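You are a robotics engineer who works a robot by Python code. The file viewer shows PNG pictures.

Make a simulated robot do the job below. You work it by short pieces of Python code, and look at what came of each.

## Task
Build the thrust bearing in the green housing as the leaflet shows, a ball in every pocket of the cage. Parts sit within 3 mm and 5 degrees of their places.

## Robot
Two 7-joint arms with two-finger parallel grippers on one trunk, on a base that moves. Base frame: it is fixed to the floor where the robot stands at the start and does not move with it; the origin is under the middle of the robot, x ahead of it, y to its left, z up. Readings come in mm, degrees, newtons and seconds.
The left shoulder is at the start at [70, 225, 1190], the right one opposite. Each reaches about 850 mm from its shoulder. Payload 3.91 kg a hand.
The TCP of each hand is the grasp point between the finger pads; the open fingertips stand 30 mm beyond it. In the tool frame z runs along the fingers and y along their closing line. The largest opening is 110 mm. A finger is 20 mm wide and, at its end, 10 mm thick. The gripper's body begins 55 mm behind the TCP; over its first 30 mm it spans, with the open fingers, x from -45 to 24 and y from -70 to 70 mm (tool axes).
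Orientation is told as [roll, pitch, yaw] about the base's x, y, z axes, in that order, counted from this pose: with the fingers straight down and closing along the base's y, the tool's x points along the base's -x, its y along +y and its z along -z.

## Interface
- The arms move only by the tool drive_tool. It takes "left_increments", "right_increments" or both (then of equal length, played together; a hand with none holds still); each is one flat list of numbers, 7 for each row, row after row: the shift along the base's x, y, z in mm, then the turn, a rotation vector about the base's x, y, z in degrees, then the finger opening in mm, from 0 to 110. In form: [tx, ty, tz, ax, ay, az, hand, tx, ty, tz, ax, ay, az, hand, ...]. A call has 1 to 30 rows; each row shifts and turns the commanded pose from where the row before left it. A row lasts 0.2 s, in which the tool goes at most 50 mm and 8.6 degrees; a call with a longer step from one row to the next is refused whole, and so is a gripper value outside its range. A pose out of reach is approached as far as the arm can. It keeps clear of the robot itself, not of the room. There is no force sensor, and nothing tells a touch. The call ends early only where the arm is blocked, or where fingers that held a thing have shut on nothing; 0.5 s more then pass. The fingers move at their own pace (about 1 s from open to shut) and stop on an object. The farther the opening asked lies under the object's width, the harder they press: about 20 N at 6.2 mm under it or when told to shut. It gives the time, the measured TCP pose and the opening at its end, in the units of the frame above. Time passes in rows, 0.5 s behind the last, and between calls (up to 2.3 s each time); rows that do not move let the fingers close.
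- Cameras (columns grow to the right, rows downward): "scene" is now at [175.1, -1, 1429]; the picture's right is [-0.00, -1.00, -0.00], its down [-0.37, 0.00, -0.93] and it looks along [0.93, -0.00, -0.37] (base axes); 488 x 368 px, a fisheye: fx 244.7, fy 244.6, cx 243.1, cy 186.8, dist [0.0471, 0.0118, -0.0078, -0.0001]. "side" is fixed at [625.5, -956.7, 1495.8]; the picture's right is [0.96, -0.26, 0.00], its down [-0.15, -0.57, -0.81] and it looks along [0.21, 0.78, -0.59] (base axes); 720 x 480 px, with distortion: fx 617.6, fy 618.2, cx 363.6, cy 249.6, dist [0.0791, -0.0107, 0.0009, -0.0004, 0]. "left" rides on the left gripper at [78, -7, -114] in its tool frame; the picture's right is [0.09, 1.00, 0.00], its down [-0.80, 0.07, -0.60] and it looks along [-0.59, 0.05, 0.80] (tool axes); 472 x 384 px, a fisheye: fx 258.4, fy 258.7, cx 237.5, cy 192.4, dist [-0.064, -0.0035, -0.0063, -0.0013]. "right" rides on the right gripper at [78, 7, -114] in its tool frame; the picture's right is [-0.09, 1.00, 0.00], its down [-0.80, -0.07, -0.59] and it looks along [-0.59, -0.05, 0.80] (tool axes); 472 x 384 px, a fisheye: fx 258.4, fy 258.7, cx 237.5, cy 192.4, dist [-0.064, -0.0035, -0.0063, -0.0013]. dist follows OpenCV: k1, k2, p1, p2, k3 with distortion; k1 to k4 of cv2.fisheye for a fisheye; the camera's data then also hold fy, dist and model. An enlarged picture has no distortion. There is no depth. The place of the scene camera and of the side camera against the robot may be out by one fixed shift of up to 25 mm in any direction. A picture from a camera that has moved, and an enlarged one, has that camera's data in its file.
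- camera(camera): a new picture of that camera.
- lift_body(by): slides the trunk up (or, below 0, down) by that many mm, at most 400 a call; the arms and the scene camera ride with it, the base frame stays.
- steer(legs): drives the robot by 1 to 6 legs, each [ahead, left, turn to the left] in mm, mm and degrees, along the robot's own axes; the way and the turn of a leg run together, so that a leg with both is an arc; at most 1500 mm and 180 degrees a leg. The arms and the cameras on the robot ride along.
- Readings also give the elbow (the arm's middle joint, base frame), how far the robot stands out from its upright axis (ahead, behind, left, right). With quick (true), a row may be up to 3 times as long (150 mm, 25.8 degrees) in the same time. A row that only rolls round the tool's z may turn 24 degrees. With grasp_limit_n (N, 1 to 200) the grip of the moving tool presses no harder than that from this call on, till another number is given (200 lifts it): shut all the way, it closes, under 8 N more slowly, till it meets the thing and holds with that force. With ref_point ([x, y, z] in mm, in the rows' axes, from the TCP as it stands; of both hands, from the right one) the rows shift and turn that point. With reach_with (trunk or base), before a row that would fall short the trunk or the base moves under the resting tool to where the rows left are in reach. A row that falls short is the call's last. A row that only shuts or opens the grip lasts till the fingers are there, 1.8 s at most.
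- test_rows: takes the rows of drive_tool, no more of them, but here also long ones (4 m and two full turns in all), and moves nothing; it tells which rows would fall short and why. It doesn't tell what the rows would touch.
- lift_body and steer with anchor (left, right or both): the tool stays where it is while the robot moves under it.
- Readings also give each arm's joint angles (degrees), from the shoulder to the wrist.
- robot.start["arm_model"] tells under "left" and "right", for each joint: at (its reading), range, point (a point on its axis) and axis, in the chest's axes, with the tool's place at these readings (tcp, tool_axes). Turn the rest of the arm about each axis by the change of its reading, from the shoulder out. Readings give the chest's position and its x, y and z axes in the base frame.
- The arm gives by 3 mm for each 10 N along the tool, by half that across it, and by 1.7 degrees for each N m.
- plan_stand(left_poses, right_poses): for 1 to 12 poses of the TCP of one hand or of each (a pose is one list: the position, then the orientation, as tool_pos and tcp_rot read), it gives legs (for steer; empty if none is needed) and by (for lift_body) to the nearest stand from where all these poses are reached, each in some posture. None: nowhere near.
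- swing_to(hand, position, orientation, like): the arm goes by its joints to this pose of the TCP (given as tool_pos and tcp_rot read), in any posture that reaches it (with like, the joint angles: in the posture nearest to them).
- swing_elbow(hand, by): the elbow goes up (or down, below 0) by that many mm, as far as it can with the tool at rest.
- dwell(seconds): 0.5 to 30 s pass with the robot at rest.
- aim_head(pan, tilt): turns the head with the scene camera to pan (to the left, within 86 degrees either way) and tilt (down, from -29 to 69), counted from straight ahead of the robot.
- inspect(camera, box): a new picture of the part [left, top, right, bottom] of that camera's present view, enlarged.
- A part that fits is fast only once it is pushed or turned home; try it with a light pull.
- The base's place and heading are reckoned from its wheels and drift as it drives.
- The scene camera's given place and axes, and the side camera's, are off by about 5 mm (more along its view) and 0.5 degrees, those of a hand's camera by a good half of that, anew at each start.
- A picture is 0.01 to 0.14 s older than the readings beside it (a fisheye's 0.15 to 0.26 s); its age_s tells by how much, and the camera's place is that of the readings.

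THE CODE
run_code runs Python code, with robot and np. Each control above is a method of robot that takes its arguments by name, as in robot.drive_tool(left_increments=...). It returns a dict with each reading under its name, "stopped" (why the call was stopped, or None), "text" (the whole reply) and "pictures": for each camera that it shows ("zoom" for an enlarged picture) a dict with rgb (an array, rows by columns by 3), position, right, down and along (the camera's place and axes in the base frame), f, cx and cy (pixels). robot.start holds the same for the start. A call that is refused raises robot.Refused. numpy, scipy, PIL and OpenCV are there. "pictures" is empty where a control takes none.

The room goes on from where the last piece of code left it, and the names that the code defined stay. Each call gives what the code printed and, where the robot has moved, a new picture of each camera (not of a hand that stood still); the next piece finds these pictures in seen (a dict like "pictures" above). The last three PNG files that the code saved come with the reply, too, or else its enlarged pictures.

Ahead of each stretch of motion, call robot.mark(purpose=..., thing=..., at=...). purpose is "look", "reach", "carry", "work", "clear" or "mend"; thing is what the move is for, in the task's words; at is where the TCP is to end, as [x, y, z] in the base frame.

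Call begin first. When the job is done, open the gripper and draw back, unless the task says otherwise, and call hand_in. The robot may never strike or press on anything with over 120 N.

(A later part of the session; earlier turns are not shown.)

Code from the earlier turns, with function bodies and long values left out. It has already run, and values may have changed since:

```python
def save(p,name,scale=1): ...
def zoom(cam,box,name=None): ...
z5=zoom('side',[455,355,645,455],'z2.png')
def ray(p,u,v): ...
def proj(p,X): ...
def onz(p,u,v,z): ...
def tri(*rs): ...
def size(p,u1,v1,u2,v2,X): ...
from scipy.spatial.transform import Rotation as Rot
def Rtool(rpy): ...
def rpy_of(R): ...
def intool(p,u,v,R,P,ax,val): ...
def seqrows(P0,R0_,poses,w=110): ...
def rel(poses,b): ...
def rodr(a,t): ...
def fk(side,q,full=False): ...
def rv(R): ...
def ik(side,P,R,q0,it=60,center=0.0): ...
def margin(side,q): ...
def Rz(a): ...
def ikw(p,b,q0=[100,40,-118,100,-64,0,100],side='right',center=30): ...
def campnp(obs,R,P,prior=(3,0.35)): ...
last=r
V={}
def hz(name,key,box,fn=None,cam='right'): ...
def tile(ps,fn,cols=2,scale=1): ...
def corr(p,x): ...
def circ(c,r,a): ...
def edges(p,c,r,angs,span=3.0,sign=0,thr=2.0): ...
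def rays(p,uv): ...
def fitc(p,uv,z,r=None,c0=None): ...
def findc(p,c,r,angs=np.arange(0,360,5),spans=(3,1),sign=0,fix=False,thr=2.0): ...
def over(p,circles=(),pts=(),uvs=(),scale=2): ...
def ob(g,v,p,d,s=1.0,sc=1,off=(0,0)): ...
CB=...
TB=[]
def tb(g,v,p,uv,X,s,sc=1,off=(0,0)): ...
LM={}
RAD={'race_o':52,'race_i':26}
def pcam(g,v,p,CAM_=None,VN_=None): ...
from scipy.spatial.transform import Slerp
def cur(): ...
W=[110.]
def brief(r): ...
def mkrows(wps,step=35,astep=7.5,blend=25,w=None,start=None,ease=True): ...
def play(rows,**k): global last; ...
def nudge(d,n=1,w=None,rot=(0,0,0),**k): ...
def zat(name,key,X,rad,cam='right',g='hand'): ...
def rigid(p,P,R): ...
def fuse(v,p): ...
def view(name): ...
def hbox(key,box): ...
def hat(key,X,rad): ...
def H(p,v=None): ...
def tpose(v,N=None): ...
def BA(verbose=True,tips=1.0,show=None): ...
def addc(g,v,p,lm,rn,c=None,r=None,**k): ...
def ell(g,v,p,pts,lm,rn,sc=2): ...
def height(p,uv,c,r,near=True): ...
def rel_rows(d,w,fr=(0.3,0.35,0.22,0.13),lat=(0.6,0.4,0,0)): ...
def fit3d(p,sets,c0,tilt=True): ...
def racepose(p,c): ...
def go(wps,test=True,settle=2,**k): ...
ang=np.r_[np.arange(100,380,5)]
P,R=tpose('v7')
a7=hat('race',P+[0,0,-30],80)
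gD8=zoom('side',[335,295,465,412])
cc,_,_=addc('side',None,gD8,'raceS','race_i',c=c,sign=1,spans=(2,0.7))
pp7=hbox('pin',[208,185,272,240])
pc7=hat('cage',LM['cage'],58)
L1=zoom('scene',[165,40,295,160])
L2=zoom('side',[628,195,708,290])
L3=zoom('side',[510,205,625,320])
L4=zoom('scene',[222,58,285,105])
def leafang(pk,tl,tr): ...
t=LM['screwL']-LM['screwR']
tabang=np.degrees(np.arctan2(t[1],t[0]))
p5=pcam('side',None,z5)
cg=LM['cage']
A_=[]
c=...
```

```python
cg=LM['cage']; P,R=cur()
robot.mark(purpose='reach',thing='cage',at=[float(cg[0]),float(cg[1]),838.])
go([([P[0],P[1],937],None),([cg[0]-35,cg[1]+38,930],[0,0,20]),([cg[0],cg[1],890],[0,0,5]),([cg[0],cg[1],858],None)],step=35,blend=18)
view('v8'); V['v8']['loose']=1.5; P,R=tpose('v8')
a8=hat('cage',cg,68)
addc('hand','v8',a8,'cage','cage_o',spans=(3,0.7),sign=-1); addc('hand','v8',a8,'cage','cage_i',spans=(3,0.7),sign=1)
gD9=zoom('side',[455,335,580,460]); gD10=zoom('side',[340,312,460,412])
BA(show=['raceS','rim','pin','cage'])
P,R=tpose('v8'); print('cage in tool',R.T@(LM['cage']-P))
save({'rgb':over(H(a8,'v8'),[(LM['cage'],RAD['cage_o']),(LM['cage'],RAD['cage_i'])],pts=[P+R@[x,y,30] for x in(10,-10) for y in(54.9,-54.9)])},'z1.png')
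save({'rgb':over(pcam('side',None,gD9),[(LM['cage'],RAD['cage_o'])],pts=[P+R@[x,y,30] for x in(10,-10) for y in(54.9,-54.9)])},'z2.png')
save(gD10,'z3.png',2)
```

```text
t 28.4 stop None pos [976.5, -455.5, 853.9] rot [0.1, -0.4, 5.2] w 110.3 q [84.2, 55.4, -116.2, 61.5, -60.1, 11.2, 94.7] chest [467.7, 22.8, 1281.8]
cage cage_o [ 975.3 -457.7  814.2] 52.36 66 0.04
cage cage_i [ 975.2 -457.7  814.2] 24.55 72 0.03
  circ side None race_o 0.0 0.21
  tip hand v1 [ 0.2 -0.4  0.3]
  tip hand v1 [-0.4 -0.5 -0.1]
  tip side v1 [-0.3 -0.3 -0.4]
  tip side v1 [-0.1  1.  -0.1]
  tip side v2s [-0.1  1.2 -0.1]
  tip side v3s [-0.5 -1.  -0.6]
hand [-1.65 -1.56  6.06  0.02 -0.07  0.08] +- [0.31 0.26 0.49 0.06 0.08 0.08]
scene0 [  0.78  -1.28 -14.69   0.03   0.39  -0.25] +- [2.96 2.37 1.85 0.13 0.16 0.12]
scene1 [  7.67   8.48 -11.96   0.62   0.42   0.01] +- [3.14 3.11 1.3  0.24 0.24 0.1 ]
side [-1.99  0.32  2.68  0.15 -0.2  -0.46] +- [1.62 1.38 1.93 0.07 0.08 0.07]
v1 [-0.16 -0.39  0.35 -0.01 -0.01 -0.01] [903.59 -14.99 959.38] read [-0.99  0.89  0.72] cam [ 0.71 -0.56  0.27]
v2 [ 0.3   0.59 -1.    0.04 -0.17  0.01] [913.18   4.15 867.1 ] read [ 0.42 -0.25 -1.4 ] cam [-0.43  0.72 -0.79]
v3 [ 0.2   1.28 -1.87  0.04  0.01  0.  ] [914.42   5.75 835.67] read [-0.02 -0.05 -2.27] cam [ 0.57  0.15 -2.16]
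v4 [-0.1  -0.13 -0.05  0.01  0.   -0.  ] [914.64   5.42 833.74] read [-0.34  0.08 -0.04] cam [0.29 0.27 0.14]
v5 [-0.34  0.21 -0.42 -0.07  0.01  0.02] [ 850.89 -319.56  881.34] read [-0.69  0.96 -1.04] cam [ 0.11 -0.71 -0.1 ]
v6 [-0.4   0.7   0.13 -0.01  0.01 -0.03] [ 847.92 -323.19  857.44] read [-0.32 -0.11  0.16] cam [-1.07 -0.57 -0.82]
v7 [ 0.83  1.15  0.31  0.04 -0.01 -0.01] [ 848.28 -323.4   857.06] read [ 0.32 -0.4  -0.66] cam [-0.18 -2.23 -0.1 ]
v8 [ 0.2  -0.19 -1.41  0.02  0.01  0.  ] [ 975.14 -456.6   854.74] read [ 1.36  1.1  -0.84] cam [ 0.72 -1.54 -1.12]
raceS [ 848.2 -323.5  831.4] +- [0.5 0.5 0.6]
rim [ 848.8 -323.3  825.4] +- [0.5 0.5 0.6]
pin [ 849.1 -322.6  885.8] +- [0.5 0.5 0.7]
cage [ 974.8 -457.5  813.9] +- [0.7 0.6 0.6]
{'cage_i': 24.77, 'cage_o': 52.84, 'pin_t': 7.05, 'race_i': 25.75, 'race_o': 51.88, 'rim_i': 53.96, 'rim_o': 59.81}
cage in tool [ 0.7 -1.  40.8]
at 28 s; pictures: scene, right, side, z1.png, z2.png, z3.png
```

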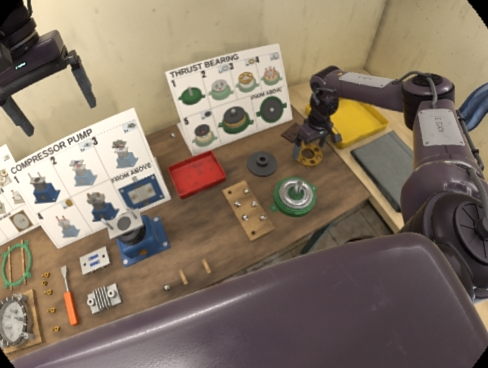

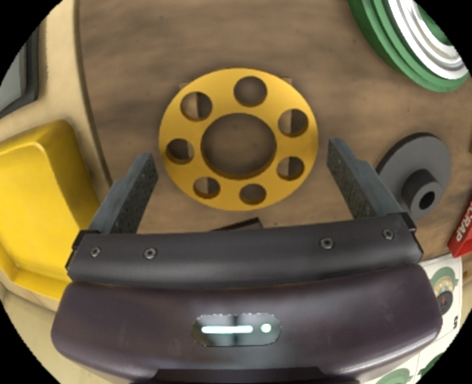

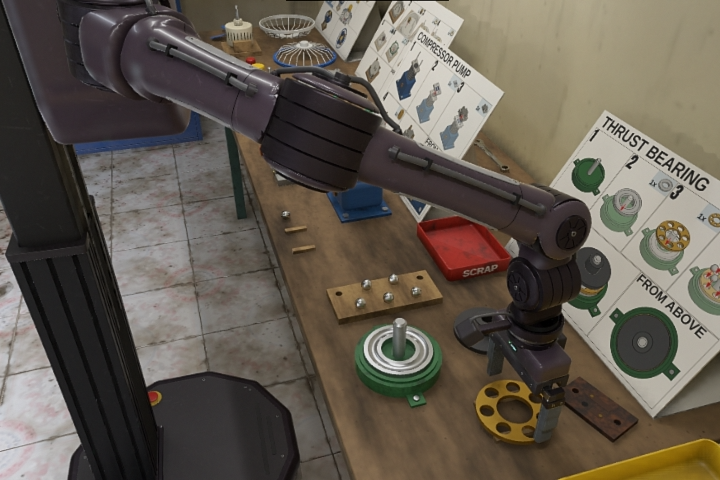

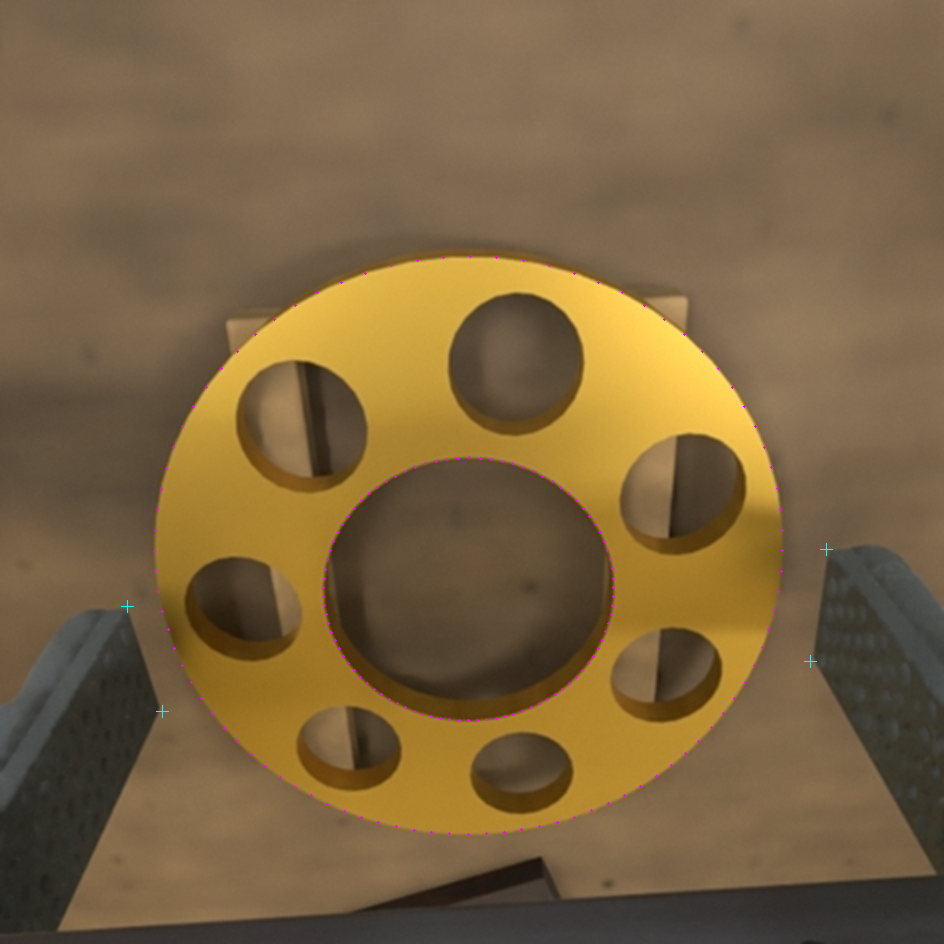

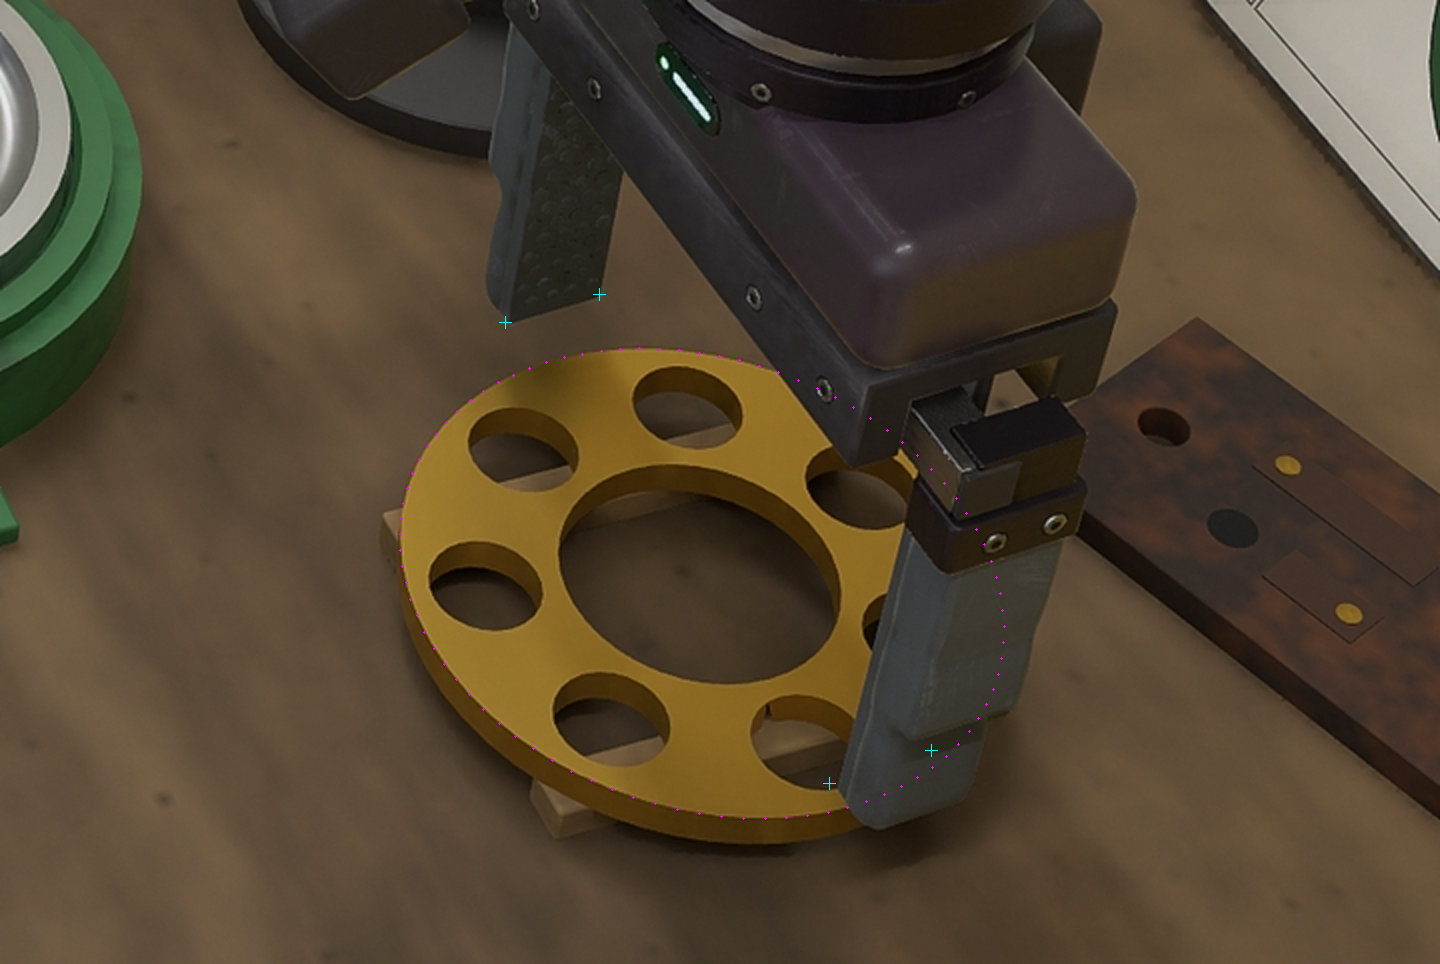

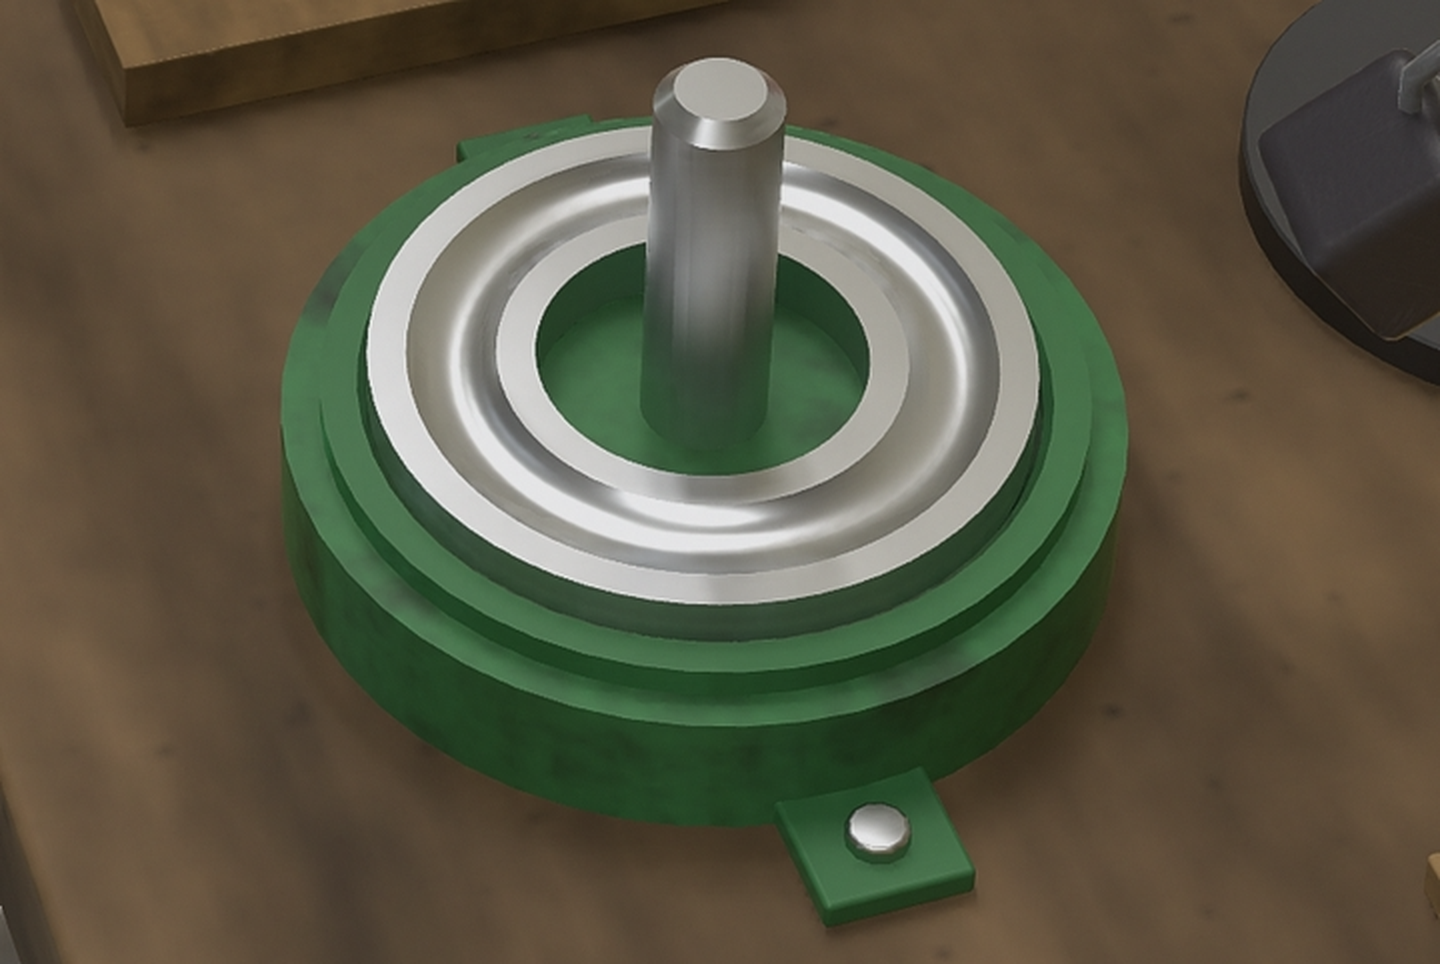

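```python
tb('side','v8',gD9,(507,322),(10,54.9,30),0.4,2);tb('side','v8',gD9,(598,296),(-10,54.9,30),0.4,2);tb('side','v8',gD9,(838,792),(10,-54.9,30),0.5,2)
for h in (55.75,):
    for o in TB: o[4][1]=np.sign(o[4][1])*h
    BA(show=['raceS','race','rim','pin','cage'])
    P,R=tpose('v8'); print('cage in tool',R.T@(LM['cage']-P),rpy_of(R))
print(fit3d(H(a8,'v8'),[(o[3],RAD[o[5]],0) for o in CB if o[4]=='cage' and o[1]=='v8'],LM['cage']))
```

```text
circ side None race_o -0.02 0.21
  tip side v2s [0.3 0.3 0.4]
  tip side v3s [-0.3 -0.4 -0.3]
  tip side v8 [ 0.3  0.4 -0.1]
hand [-1.62 -1.46  4.5   0.03 -0.08  0.1 ] +- [0.29 0.24 0.37 0.06 0.08 0.08]
scene0 [  1.24  -2.06 -15.98   0.04   0.41  -0.23] +- [2.93 2.36 1.8  0.13 0.16 0.12]
scene1 [  8.63   8.18 -13.22   0.63   0.42   0.04] +- [3.13 3.09 1.27 0.24 0.24 0.1 ]
side [-2.68  0.23  0.99  0.16 -0.18 -0.45] +- [1.57 1.36 1.78 0.07 0.08 0.07]
v1 [-0.05 -0.31  0.38  0.01 -0.01 -0.01] [903.51 -14.89 959.38] read [-0.91  0.79  0.72] cam [ 0.79 -0.66  0.27]
v2 [ 0.39  0.48 -0.87  0.03 -0.17  0.  ] [913.1    4.21 866.95] read [ 0.5  -0.31 -1.25] cam [-0.35  0.67 -0.64]
v3 [ 0.29  1.16 -1.73  0.03  0.01  0.  ] [914.34   5.8  835.49] read [ 0.06 -0.1  -2.09] cam [ 0.65  0.1  -1.98]
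v4 [-0.02 -0.22  0.09  0.01  0.01 -0.  ] [914.56   5.46 833.57] read [-0.26  0.04  0.13] cam [0.37 0.23 0.31]
v5 [-0.33 -0.08 -0.33 -0.08  0.01  0.02] [ 850.78 -319.69  881.09] read [-0.58  1.09 -0.79] cam [ 0.22 -0.58  0.14]
v6 [-0.39  0.41  0.24 -0.01  0.02 -0.02] [ 847.8  -323.32  857.19] read [-0.2   0.02  0.41] cam [-0.95 -0.44 -0.56]
v7 [ 0.85  0.85  0.42  0.03 -0.01 -0.01] [ 848.16 -323.53  856.8 ] read [ 0.44 -0.27 -0.4 ] cam [-0.07 -2.1   0.15]
v8 [-0.69 -0.16 -1.04  0.02 -0.   -0.02] [ 975.4  -457.53  854.46] read [ 1.1   2.03 -0.56] cam [ 0.46 -0.62 -0.85]
raceS [ 847.7 -324.3  832.4] +- [0.4 0.4 0.5]
race [914.1   4.4 810.3] +- [0.3 0.5 0.4]
rim [ 848.2 -324.2  826.3] +- [0.4 0.4 0.5]
pin [ 848.5 -323.5  886.8] +- [0.5 0.5 0.6]
cage [ 974.2 -458.5  814.9] +- [0.6 0.6 0.5]
{'cage_i': 24.78, 'cage_o': 52.86, 'pin_t': 7.05, 'race_i': 25.77, 'race_o': 51.92, 'rim_i': 53.99, 'rim_o': 59.83}
cage in tool [ 1.6 -0.9 39.5] [ 0.1 -0.4  5.2]
(array([ 974.2, -458.5,  814.9]), array([-0.,  0.]), np.float64(0.03929904765771211))
at 28 s; pictures: none, as the robot has not moved
```

```python
P,R=tpose('v8'); d=LM['cage']+[0,0,24.3]-P; print(d)
rows=np.array(rel_rows(d,110,fr=(0.15,0.4,0.3,0.15,0),lat=(0.8,0.2,0,0,0))); rows[0,3:6]=[-0.1,0.35,0]
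play(rows)
view('v9'); P,R=tpose('v9'); a9=hat('cage',LM['cage'],68)
def cagepose(p,c,angs=np.arange(0,360,5)):
    c1,r1,u1,_=findc(p,c,RAD['cage_o'],sign=0,angs=angs); c2,r2,u2,_=findc(p,c,RAD['cage_i'],sign=1,angs=angs)
    return fit3d(p,[(u1,RAD['cage_o'],0),(u2,RAD['cage_i'],0)],c)
c,tl,sd=cagepose(H(a9),LM['cage']); e=R.T@(c-P); print('cage in tool',e,tl,sd)
assert abs(e[1])<1.6 and abs(e[0])<2.5 and 22.8<e[2]<25.8 and np.abs(tl).max()<1
play([[0,0,0,0,0,0,92]])
view('v10'); P,R=tpose('v10'); a10=hat('cage',LM['cage'],68)
c,tl,sd=cagepose(H(a10),LM['cage']); inh=R.T@(c-P); print('cage in tool',inh,tl,sd)
save(a10,'z1.png',2)
```

```text
[ -1.2  -1.  -15.3]
t 29.5 stop None pos [972.9, -458.1, 840.2] rot [-0.1, 0.0, 5.2] w 110.3 q [82.1, 54.3, -116.2, 59.7, -58.7, 11.3, 94.5] chest [467.8, 22.8, 1281.8]
cage in tool [-0.3  0.5 25.8] [ 0.1 -0.1] 0.03933919105877824
t 30.3 stop None pos [972.4, -458.2, 839.8] rot [0.0, 0.0, 5.2] w 105.5 q [82.0, 54.4, -116.2, 59.7, -58.7, 11.4, 94.5] chest [467.8, 22.9, 1281.8]
cage in tool [-0.7  0.1 24.5] [ 0. -0.] 0.04530938795677355
at 30 s; pictures: scene, right, side, z1.png
```

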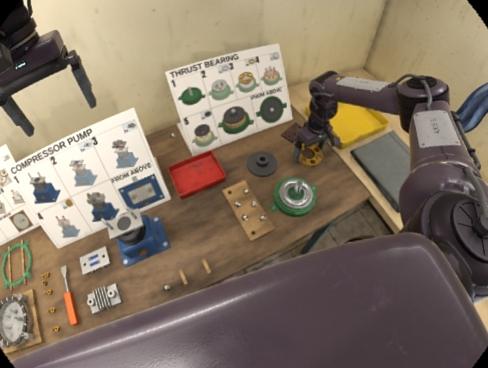

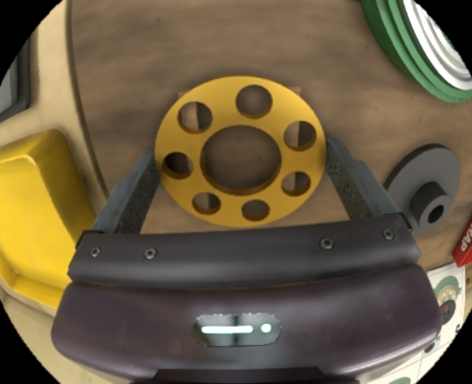

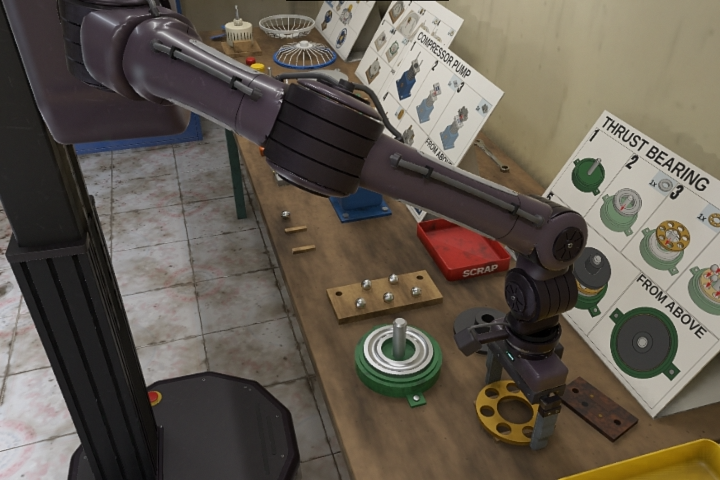

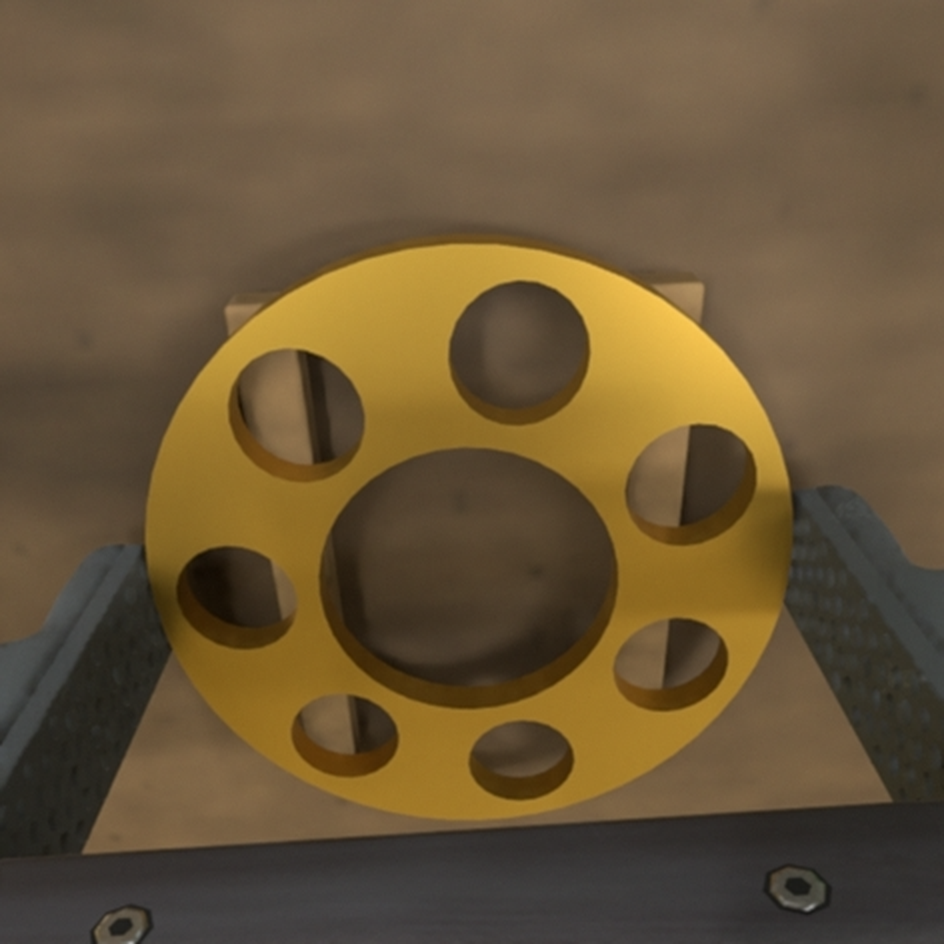

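```python
rs=LM['raceS']; P,R=cur()
robot.mark(purpose='carry',thing='cage',at=[float(rs[0]),float(rs[1]),863.])
go([([P[0],P[1],875],None),([rs[0]+62,rs[1]-66,940],None),([rs[0],rs[1],940],None),([rs[0],rs[1],875],None)],step=32,blend=18,settle=3)
view('v11'); V['v11']['loose']=1.5; P,R=tpose('v11')
a11=hat('cage',P+[0,0,-35],85); pp11=hat('pin',LM['pin'],15)
c,tl,sd=cagepose(H(a11),P+R@inh,angs=np.arange(45,330,5)); print('cage in tool',R.T@(c-P),tl,sd,c)
gD11=zoom('side',[335,295,465,412])
save({'rgb':over(H(a11),[(LM['pin'],7),(LM['raceS'],RAD['race_o'])],pts=[LM[k] for k in('screwL','screwR','pin')])},'z1.png')
save({'rgb':over(pcam('side',None,gD11),[(c,RAD['cage_o'])])},'z2.png')
```

```text
t 31.8 stop stopped in row 5 (right hand): the held thing left the tool; the commanded pose is now the measured one pos [928.4, -408.8, 920.6] rot [-0.1, 0.0, 5.2] w 91.9 q [95.2, 67.7, -114.6, 87.5, -70.2, 2.4, 104.6] chest [467.7, 22.8, 1281.7]
cage in tool [-0.7  2.  22.9] [2.7 1.9] 0.8500533036607123 [ 928.7 -407.3  897.5]
at 32 s; pictures: scene, right, side, z1.png, z2.png
```

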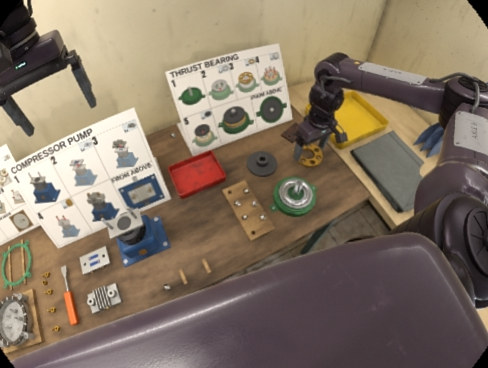

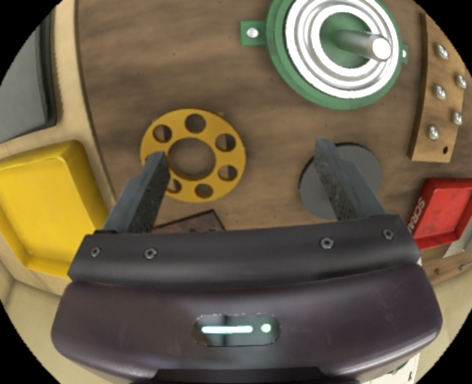

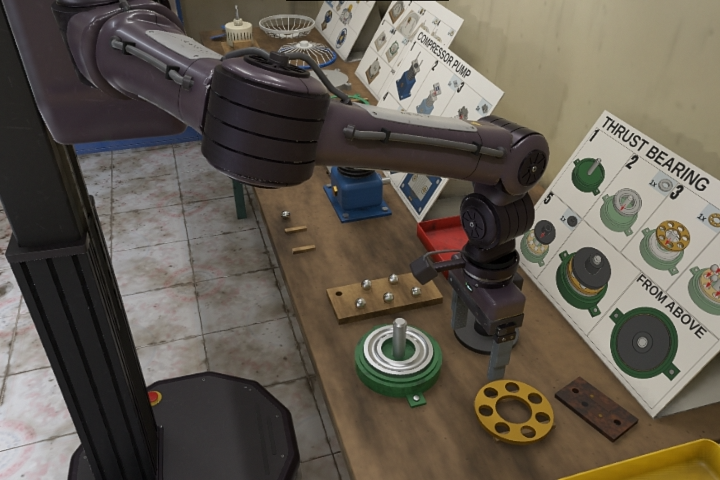

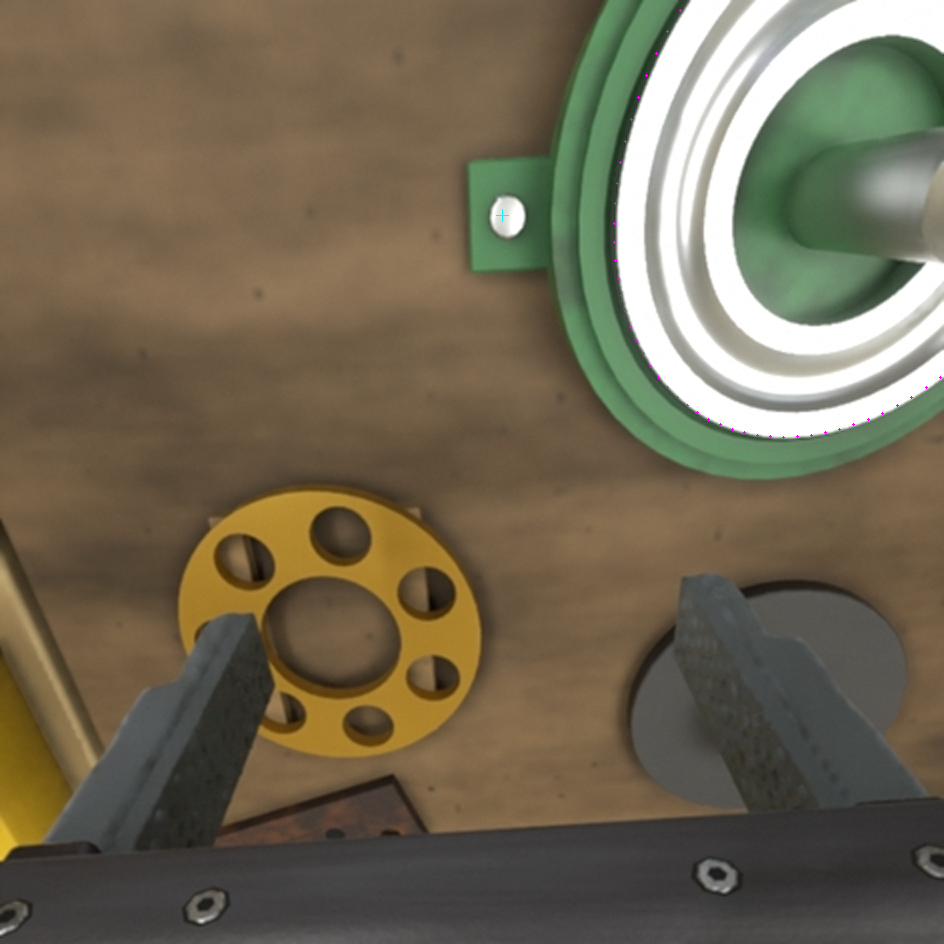

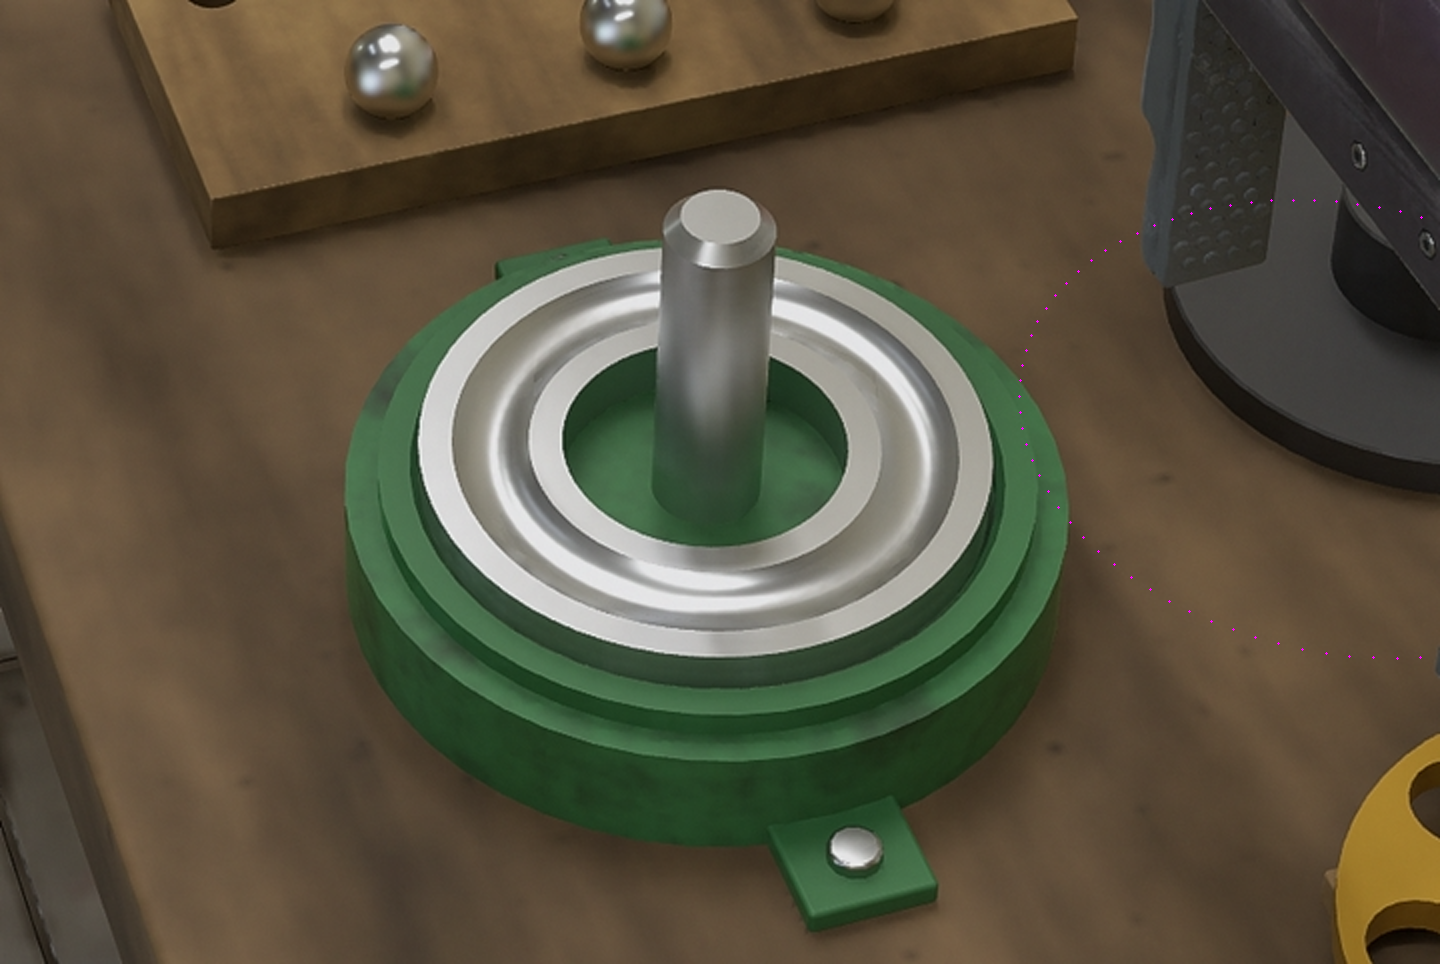

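```python
gD12=zoom('side',[455,355,645,455]); pz=pcam('side',None,gD12)
c1,r1,u1,sd=findc(pz,LM['cage'],RAD['cage_o'],sign=-1); c2,r2,u2,sd=findc(pz,c1,RAD['cage_i'],sign=1); print(c1,r1,c2,r2,'was',LM['cage'])
def pockets(p,cg,a0,ks=range(7),show=False):
    A_=[];C_=[]
    for k in ks:
        an=a0+k*360/7; c,r_,u,sd=findc(p,circ(cg,38.9,np.array([an]))[0],10.05,spans=(2,0.6),sign=1,fix=True); d=c-cg; A_.append((np.degrees(np.arctan2(d[1],d[0]))-k*360/7+180)%360-180); C_.append(c)
        if show: print(k,round(A_[-1],1),round(np.hypot(*d[:2]),2),len(u),round(sd,2))
    return np.median(A_),np.array(C_)
print(pockets(pz,c1,15.5,show=True)[0])
LM['cage2']=(c1+c2)/2
tile([z5,gD12],'z1.png',1,1.5)
tp=zoom('side',[435,295,480,330]); tp2=hbox('tip',[295,125,350,180]); tile([tp,tp2],'z2.png',2,1.5)
```

```text
[ 972.7 -458.3  814.9] 52.80033427939908 [ 972.8 -458.3  814.9] 24.776415758015123 was [ 974.2 -458.5  814.9]
0 15.1 38.81 72 0.05
1 15.2 38.83 72 0.04
2 15.1 38.84 72 0.04
3 15.2 38.82 72 0.05
4 15.3 38.84 72 0.04
5 15.2 38.9 72 0.04
6 15.1 38.89 72 0.04
15.156834351130044
at 32 s; pictures: z1.png
```

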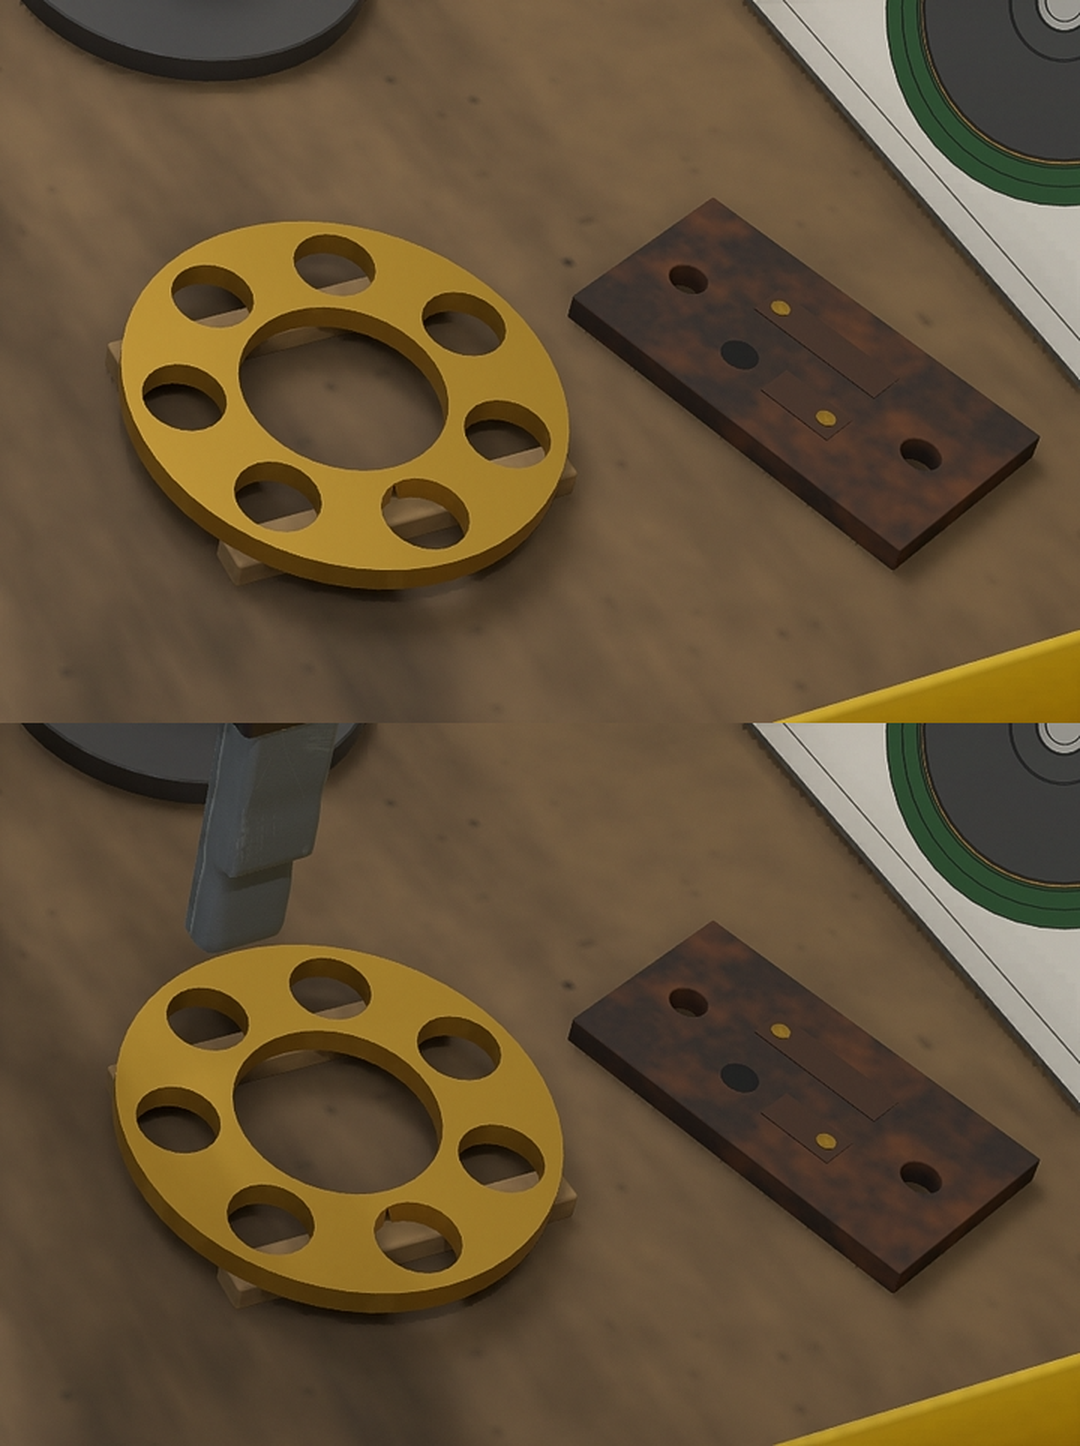

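```python
cg=LM['cage2']
robot.mark(purpose='mend',thing='cage',at=[float(cg[0]),float(cg[1]),835.])
go([([cg[0]-1,cg[1],885],None),([cg[0]-1,cg[1],859],None)],step=35,w=110,settle=3)
view('v12'); P,R=tpose('v12'); a12=hat('cage',cg,68)
c,tl,sd=cagepose(H(a12),cg); e=R.T@(c-P); print('cage in tool',e,tl,sd,c,rpy_of(R))
```

```text
t 33.4 stop None pos [973.3, -457.7, 859.6] rot [0.0, 0.1, 5.2] w 109.7 q [84.9, 56.2, -115.8, 62.5, -61.5, 10.5, 94.4] chest [467.6, 22.8, 1281.7]
cage in tool [ 0.2  0.8 44.8] [ 0. -0.] 0.03523716568108286 [ 972.5 -457.4  814.5] [-0.1  0.1  5.2]
at 33 s; pictures: scene, right, side, 150_zoom.png
```

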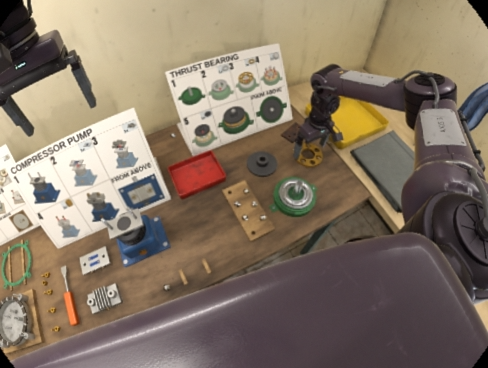

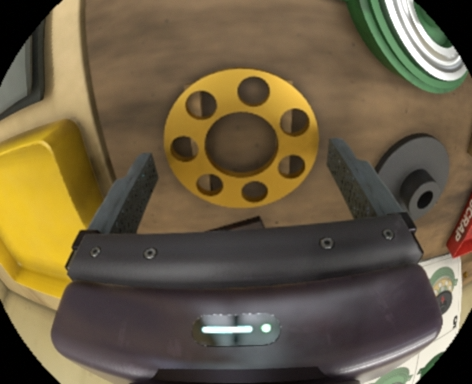

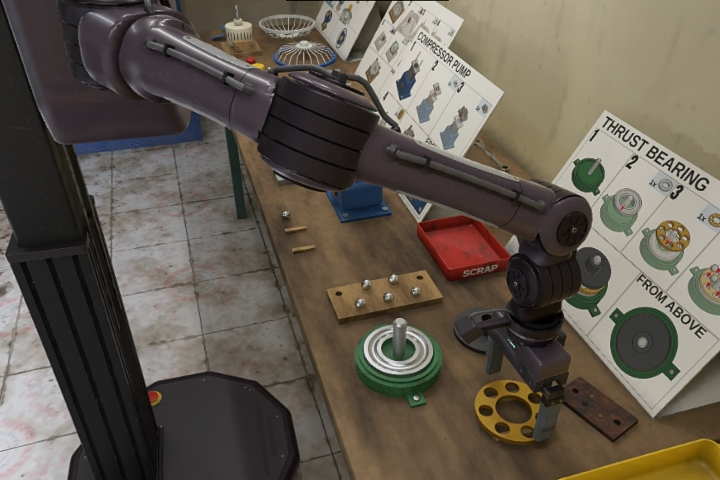

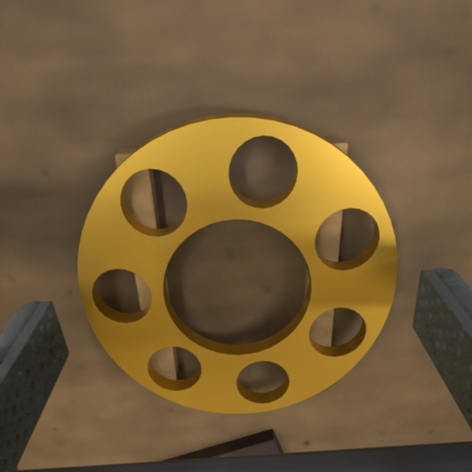

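```python
d=c+[0,0,19.7]-P; print(d)
play(rel_rows(d,110,fr=(0.2,0.35,0.3,0.15,0,0),lat=(0.8,0.2,0,0,0,0))+[[0,0,0,0,0,0,0]]*3)
view('v13'); P,R=tpose('v13'); a13=hat('cage',cg,68)
c,tl,sd=cagepose(H(a13),cg); inh=R.T@(c-P); print('cage in tool',inh,tl,sd)
assert last['right_width']>100 and np.abs(tl).max()<1 and inh[2]<21.5
robot.mark(purpose='carry',thing='cage',at=[float(rs[0]),float(rs[1]),858.])
play([[0,0,z,0,0,0,0] for z in (2,3,4,3,0)])
view('v14'); P,R=tpose('v14'); a14=hat('cage',P+R@inh,68)
c,tl,sd=cagepose(H(a14),P+R@inh); print('cage in tool',R.T@(c-P),tl,sd)
save(zoom('side',[455,350,580,460]),'z1.png',2)
```

```text
[ -0.4   0.7 -25.1]
t 35.7 stop None pos [970.3, -459.0, 835.6] rot [0.0, -0.1, 5.2] w 105.5 q [81.1, 54.5, -115.5, 59.7, -58.4, 11.1, 94.2] chest [467.5, 23.1, 1281.7]
cage in tool [-1.5  0.1 20.4] [ 0.1 -0. ] 0.09046601517503831
t 37.0 stop None pos [972.0, -458.5, 845.9] rot [0.0, -0.1, 5.2] w 105.5 q [82.7, 55.7, -115.0, 61.4, -60.1, 10.5, 94.1] chest [468.0, 22.5, 1281.7]
cage in tool [-1.5  0.1 20.4] [ 0.1 -0. ] 0.09304656633339102
at 37 s; pictures: scene, right, side, z1.png
```

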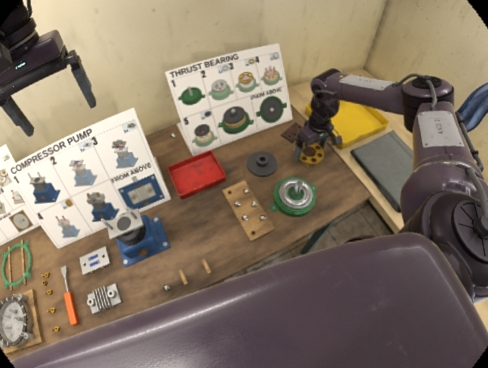

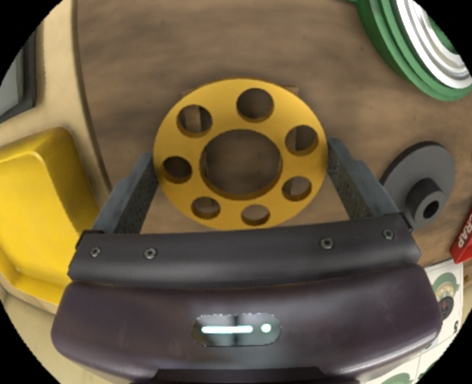

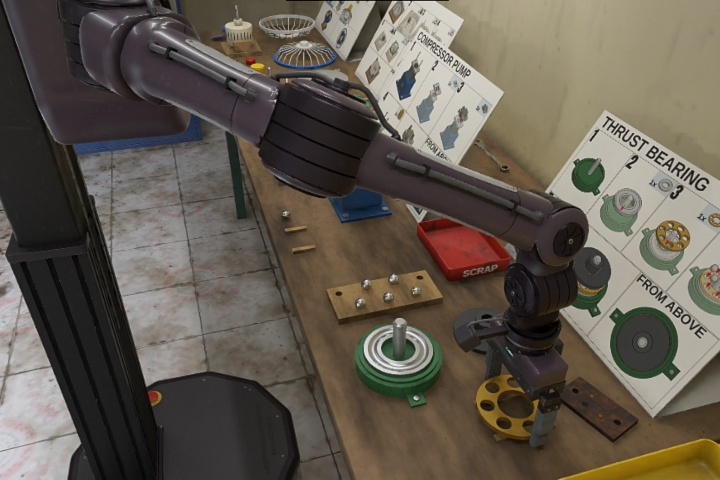

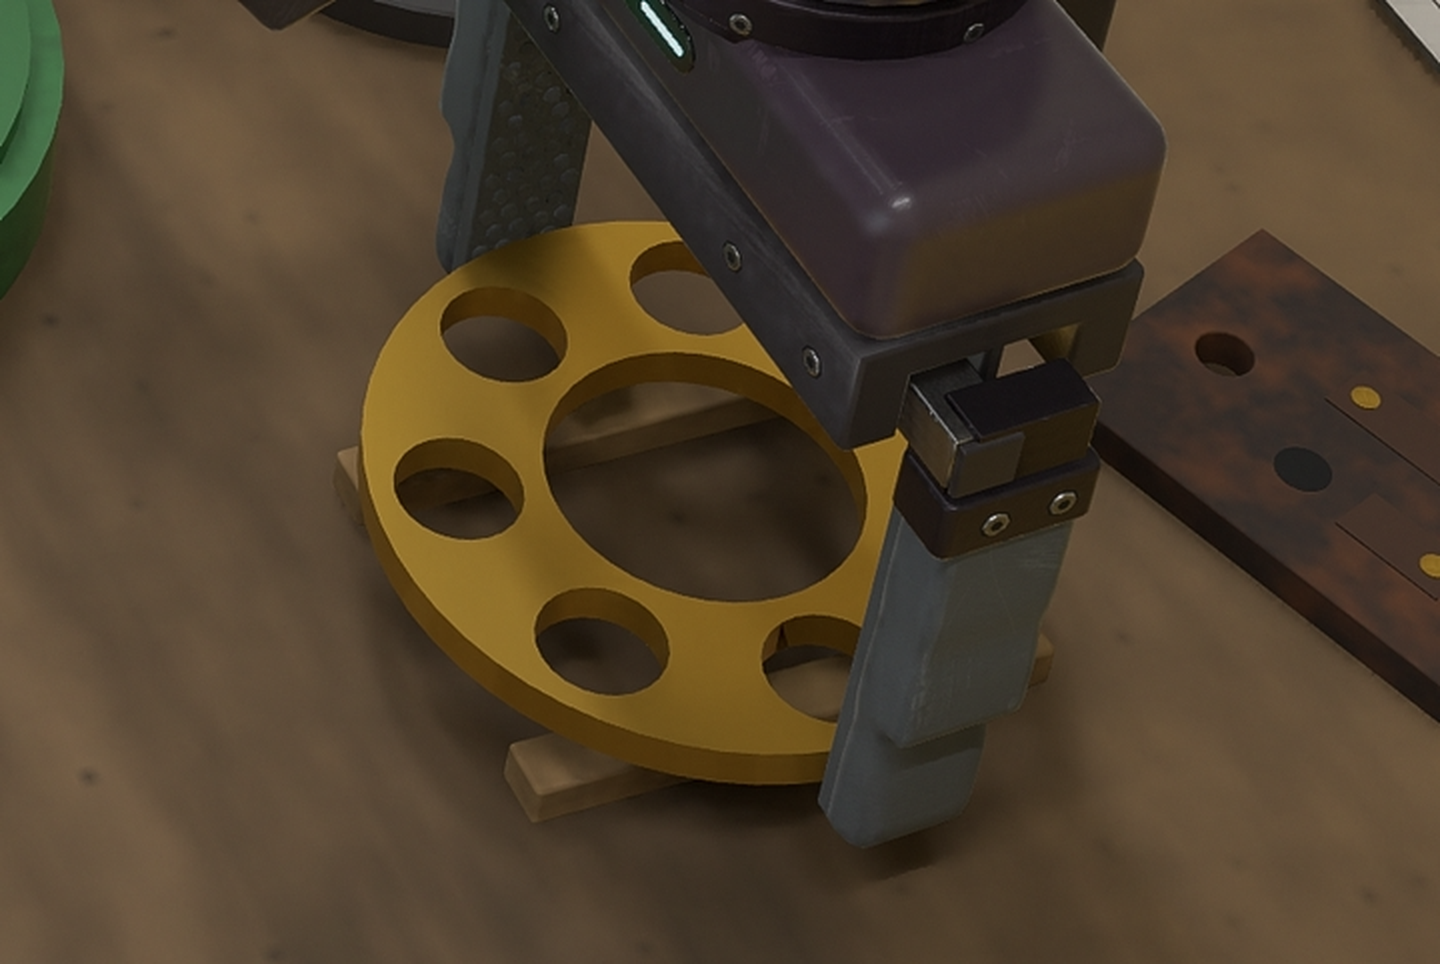

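```python
import re,inspect as _ins
RAMP=[4,4]
def mkrows(wps,step=35,astep=7.5,blend=25,w=None,start=None,ramp=(3,4)):
    P,R=start or cur(); Ps=[P];Rs=[R]
    for p,r_ in wps:
        Ps.append(np.array(p,float)); Rs.append(Rs[-1] if r_ is None else (Rtool(r_) if np.ndim(r_)==1 else r_))
    seg=[max(np.linalg.norm(Ps[i+1]-Ps[i]),np.degrees(np.linalg.norm(rv(Rs[i+1]@Rs[i].T)))*step/astep,1e-3) for i in range(len(Ps)-1)]
    s=np.r_[0,np.cumsum(seg)]; L=s[-1]; Ps=np.array(Ps); sl=Slerp(s,Rot.from_matrix(Rs))
    lin=lambda u:np.array([np.interp(u,s,Ps[:,k]) for k in range(3)])
    def pos(u):
        for i in range(1,len(s)-1):
            b=min(blend,seg[i-1]/2,seg[i]/2)
            if abs(u-s[i])<b:
                t=(u-s[i]+b)/(2*b); return (1-t)**2*lin(s[i]-b)+2*t*(1-t)*Ps[i]+t*t*lin(s[i]+b)
        return lin(u)
    n=1
    while True:
        wt=np.minimum(1,np.minimum(np.arange(1,n+1)/ramp[0],np.arange(n,0,-1)/ramp[1]))**1.3
        if wt.sum()*step>=L: break
        n+=1
    us=np.minimum(np.cumsum(wt)/wt.sum()*L,L); rows=[];path=[]
    for u in us:
        Pn=pos(u);Rn=sl(u).as_matrix(); rows.append(list(Pn-P)+list(np.degrees(Rot.from_matrix(Rn@R.T).as_rotvec()))+[W[0] if w is None else w]);P,R=Pn,Rn;path.append((P,R))
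    return np.array(rows),path
P,R=tpose('v14'); off=R@inh; tx,ty=rs[0]-off[0],rs[1]-off[1]
go([([P[0]-8,P[1]+8,880],None),([tx+60,ty-64,932],None),([tx,ty,932],None),([tx,ty,873],None)],step=24,blend=16,settle=3,start=(P,R),ramp=(4,4))
assert last['stopped'] is None
view('v15'); V['v15']['loose']=1.5; P,R=tpose('v15')
a15=hat('cage',P+[0,0,-35],85); pp15=hat('pin',LM['pin'],15)
c,tl,sd=cagepose(H(a15),P+R@inh,angs=np.arange(45,330,5)); print('cage in tool',R.T@(c-P),tl,sd,c)
gD15=zoom('side',[335,295,465,412])
save({'rgb':over(H(a15),[(LM['pin'],7),(LM['raceS'],RAD['race_o'])],pts=[LM[k] for k in('screwL','screwR','pin')])},'z1.png')
save({'rgb':over(pcam('side',None,gD15),[(c,RAD['cage_o'])])},'z2.png')
```

```text
t 40.8 stop None pos [846.3, -322.4, 874.3] rot [0.0, -0.1, 5.3] w 105.5 q [88.7, 72.0, -116.6, 109.5, -63.5, -9.6, 120.1] chest [465.8, 23.5, 1279.7]
cage in tool [-1.4  0.  20.4] [ 0.1 -0. ] 0.10038068767171586 [ 847.2 -323.1  853.7]
at 41 s; pictures: scene, right, side, z1.png, z2.png
```

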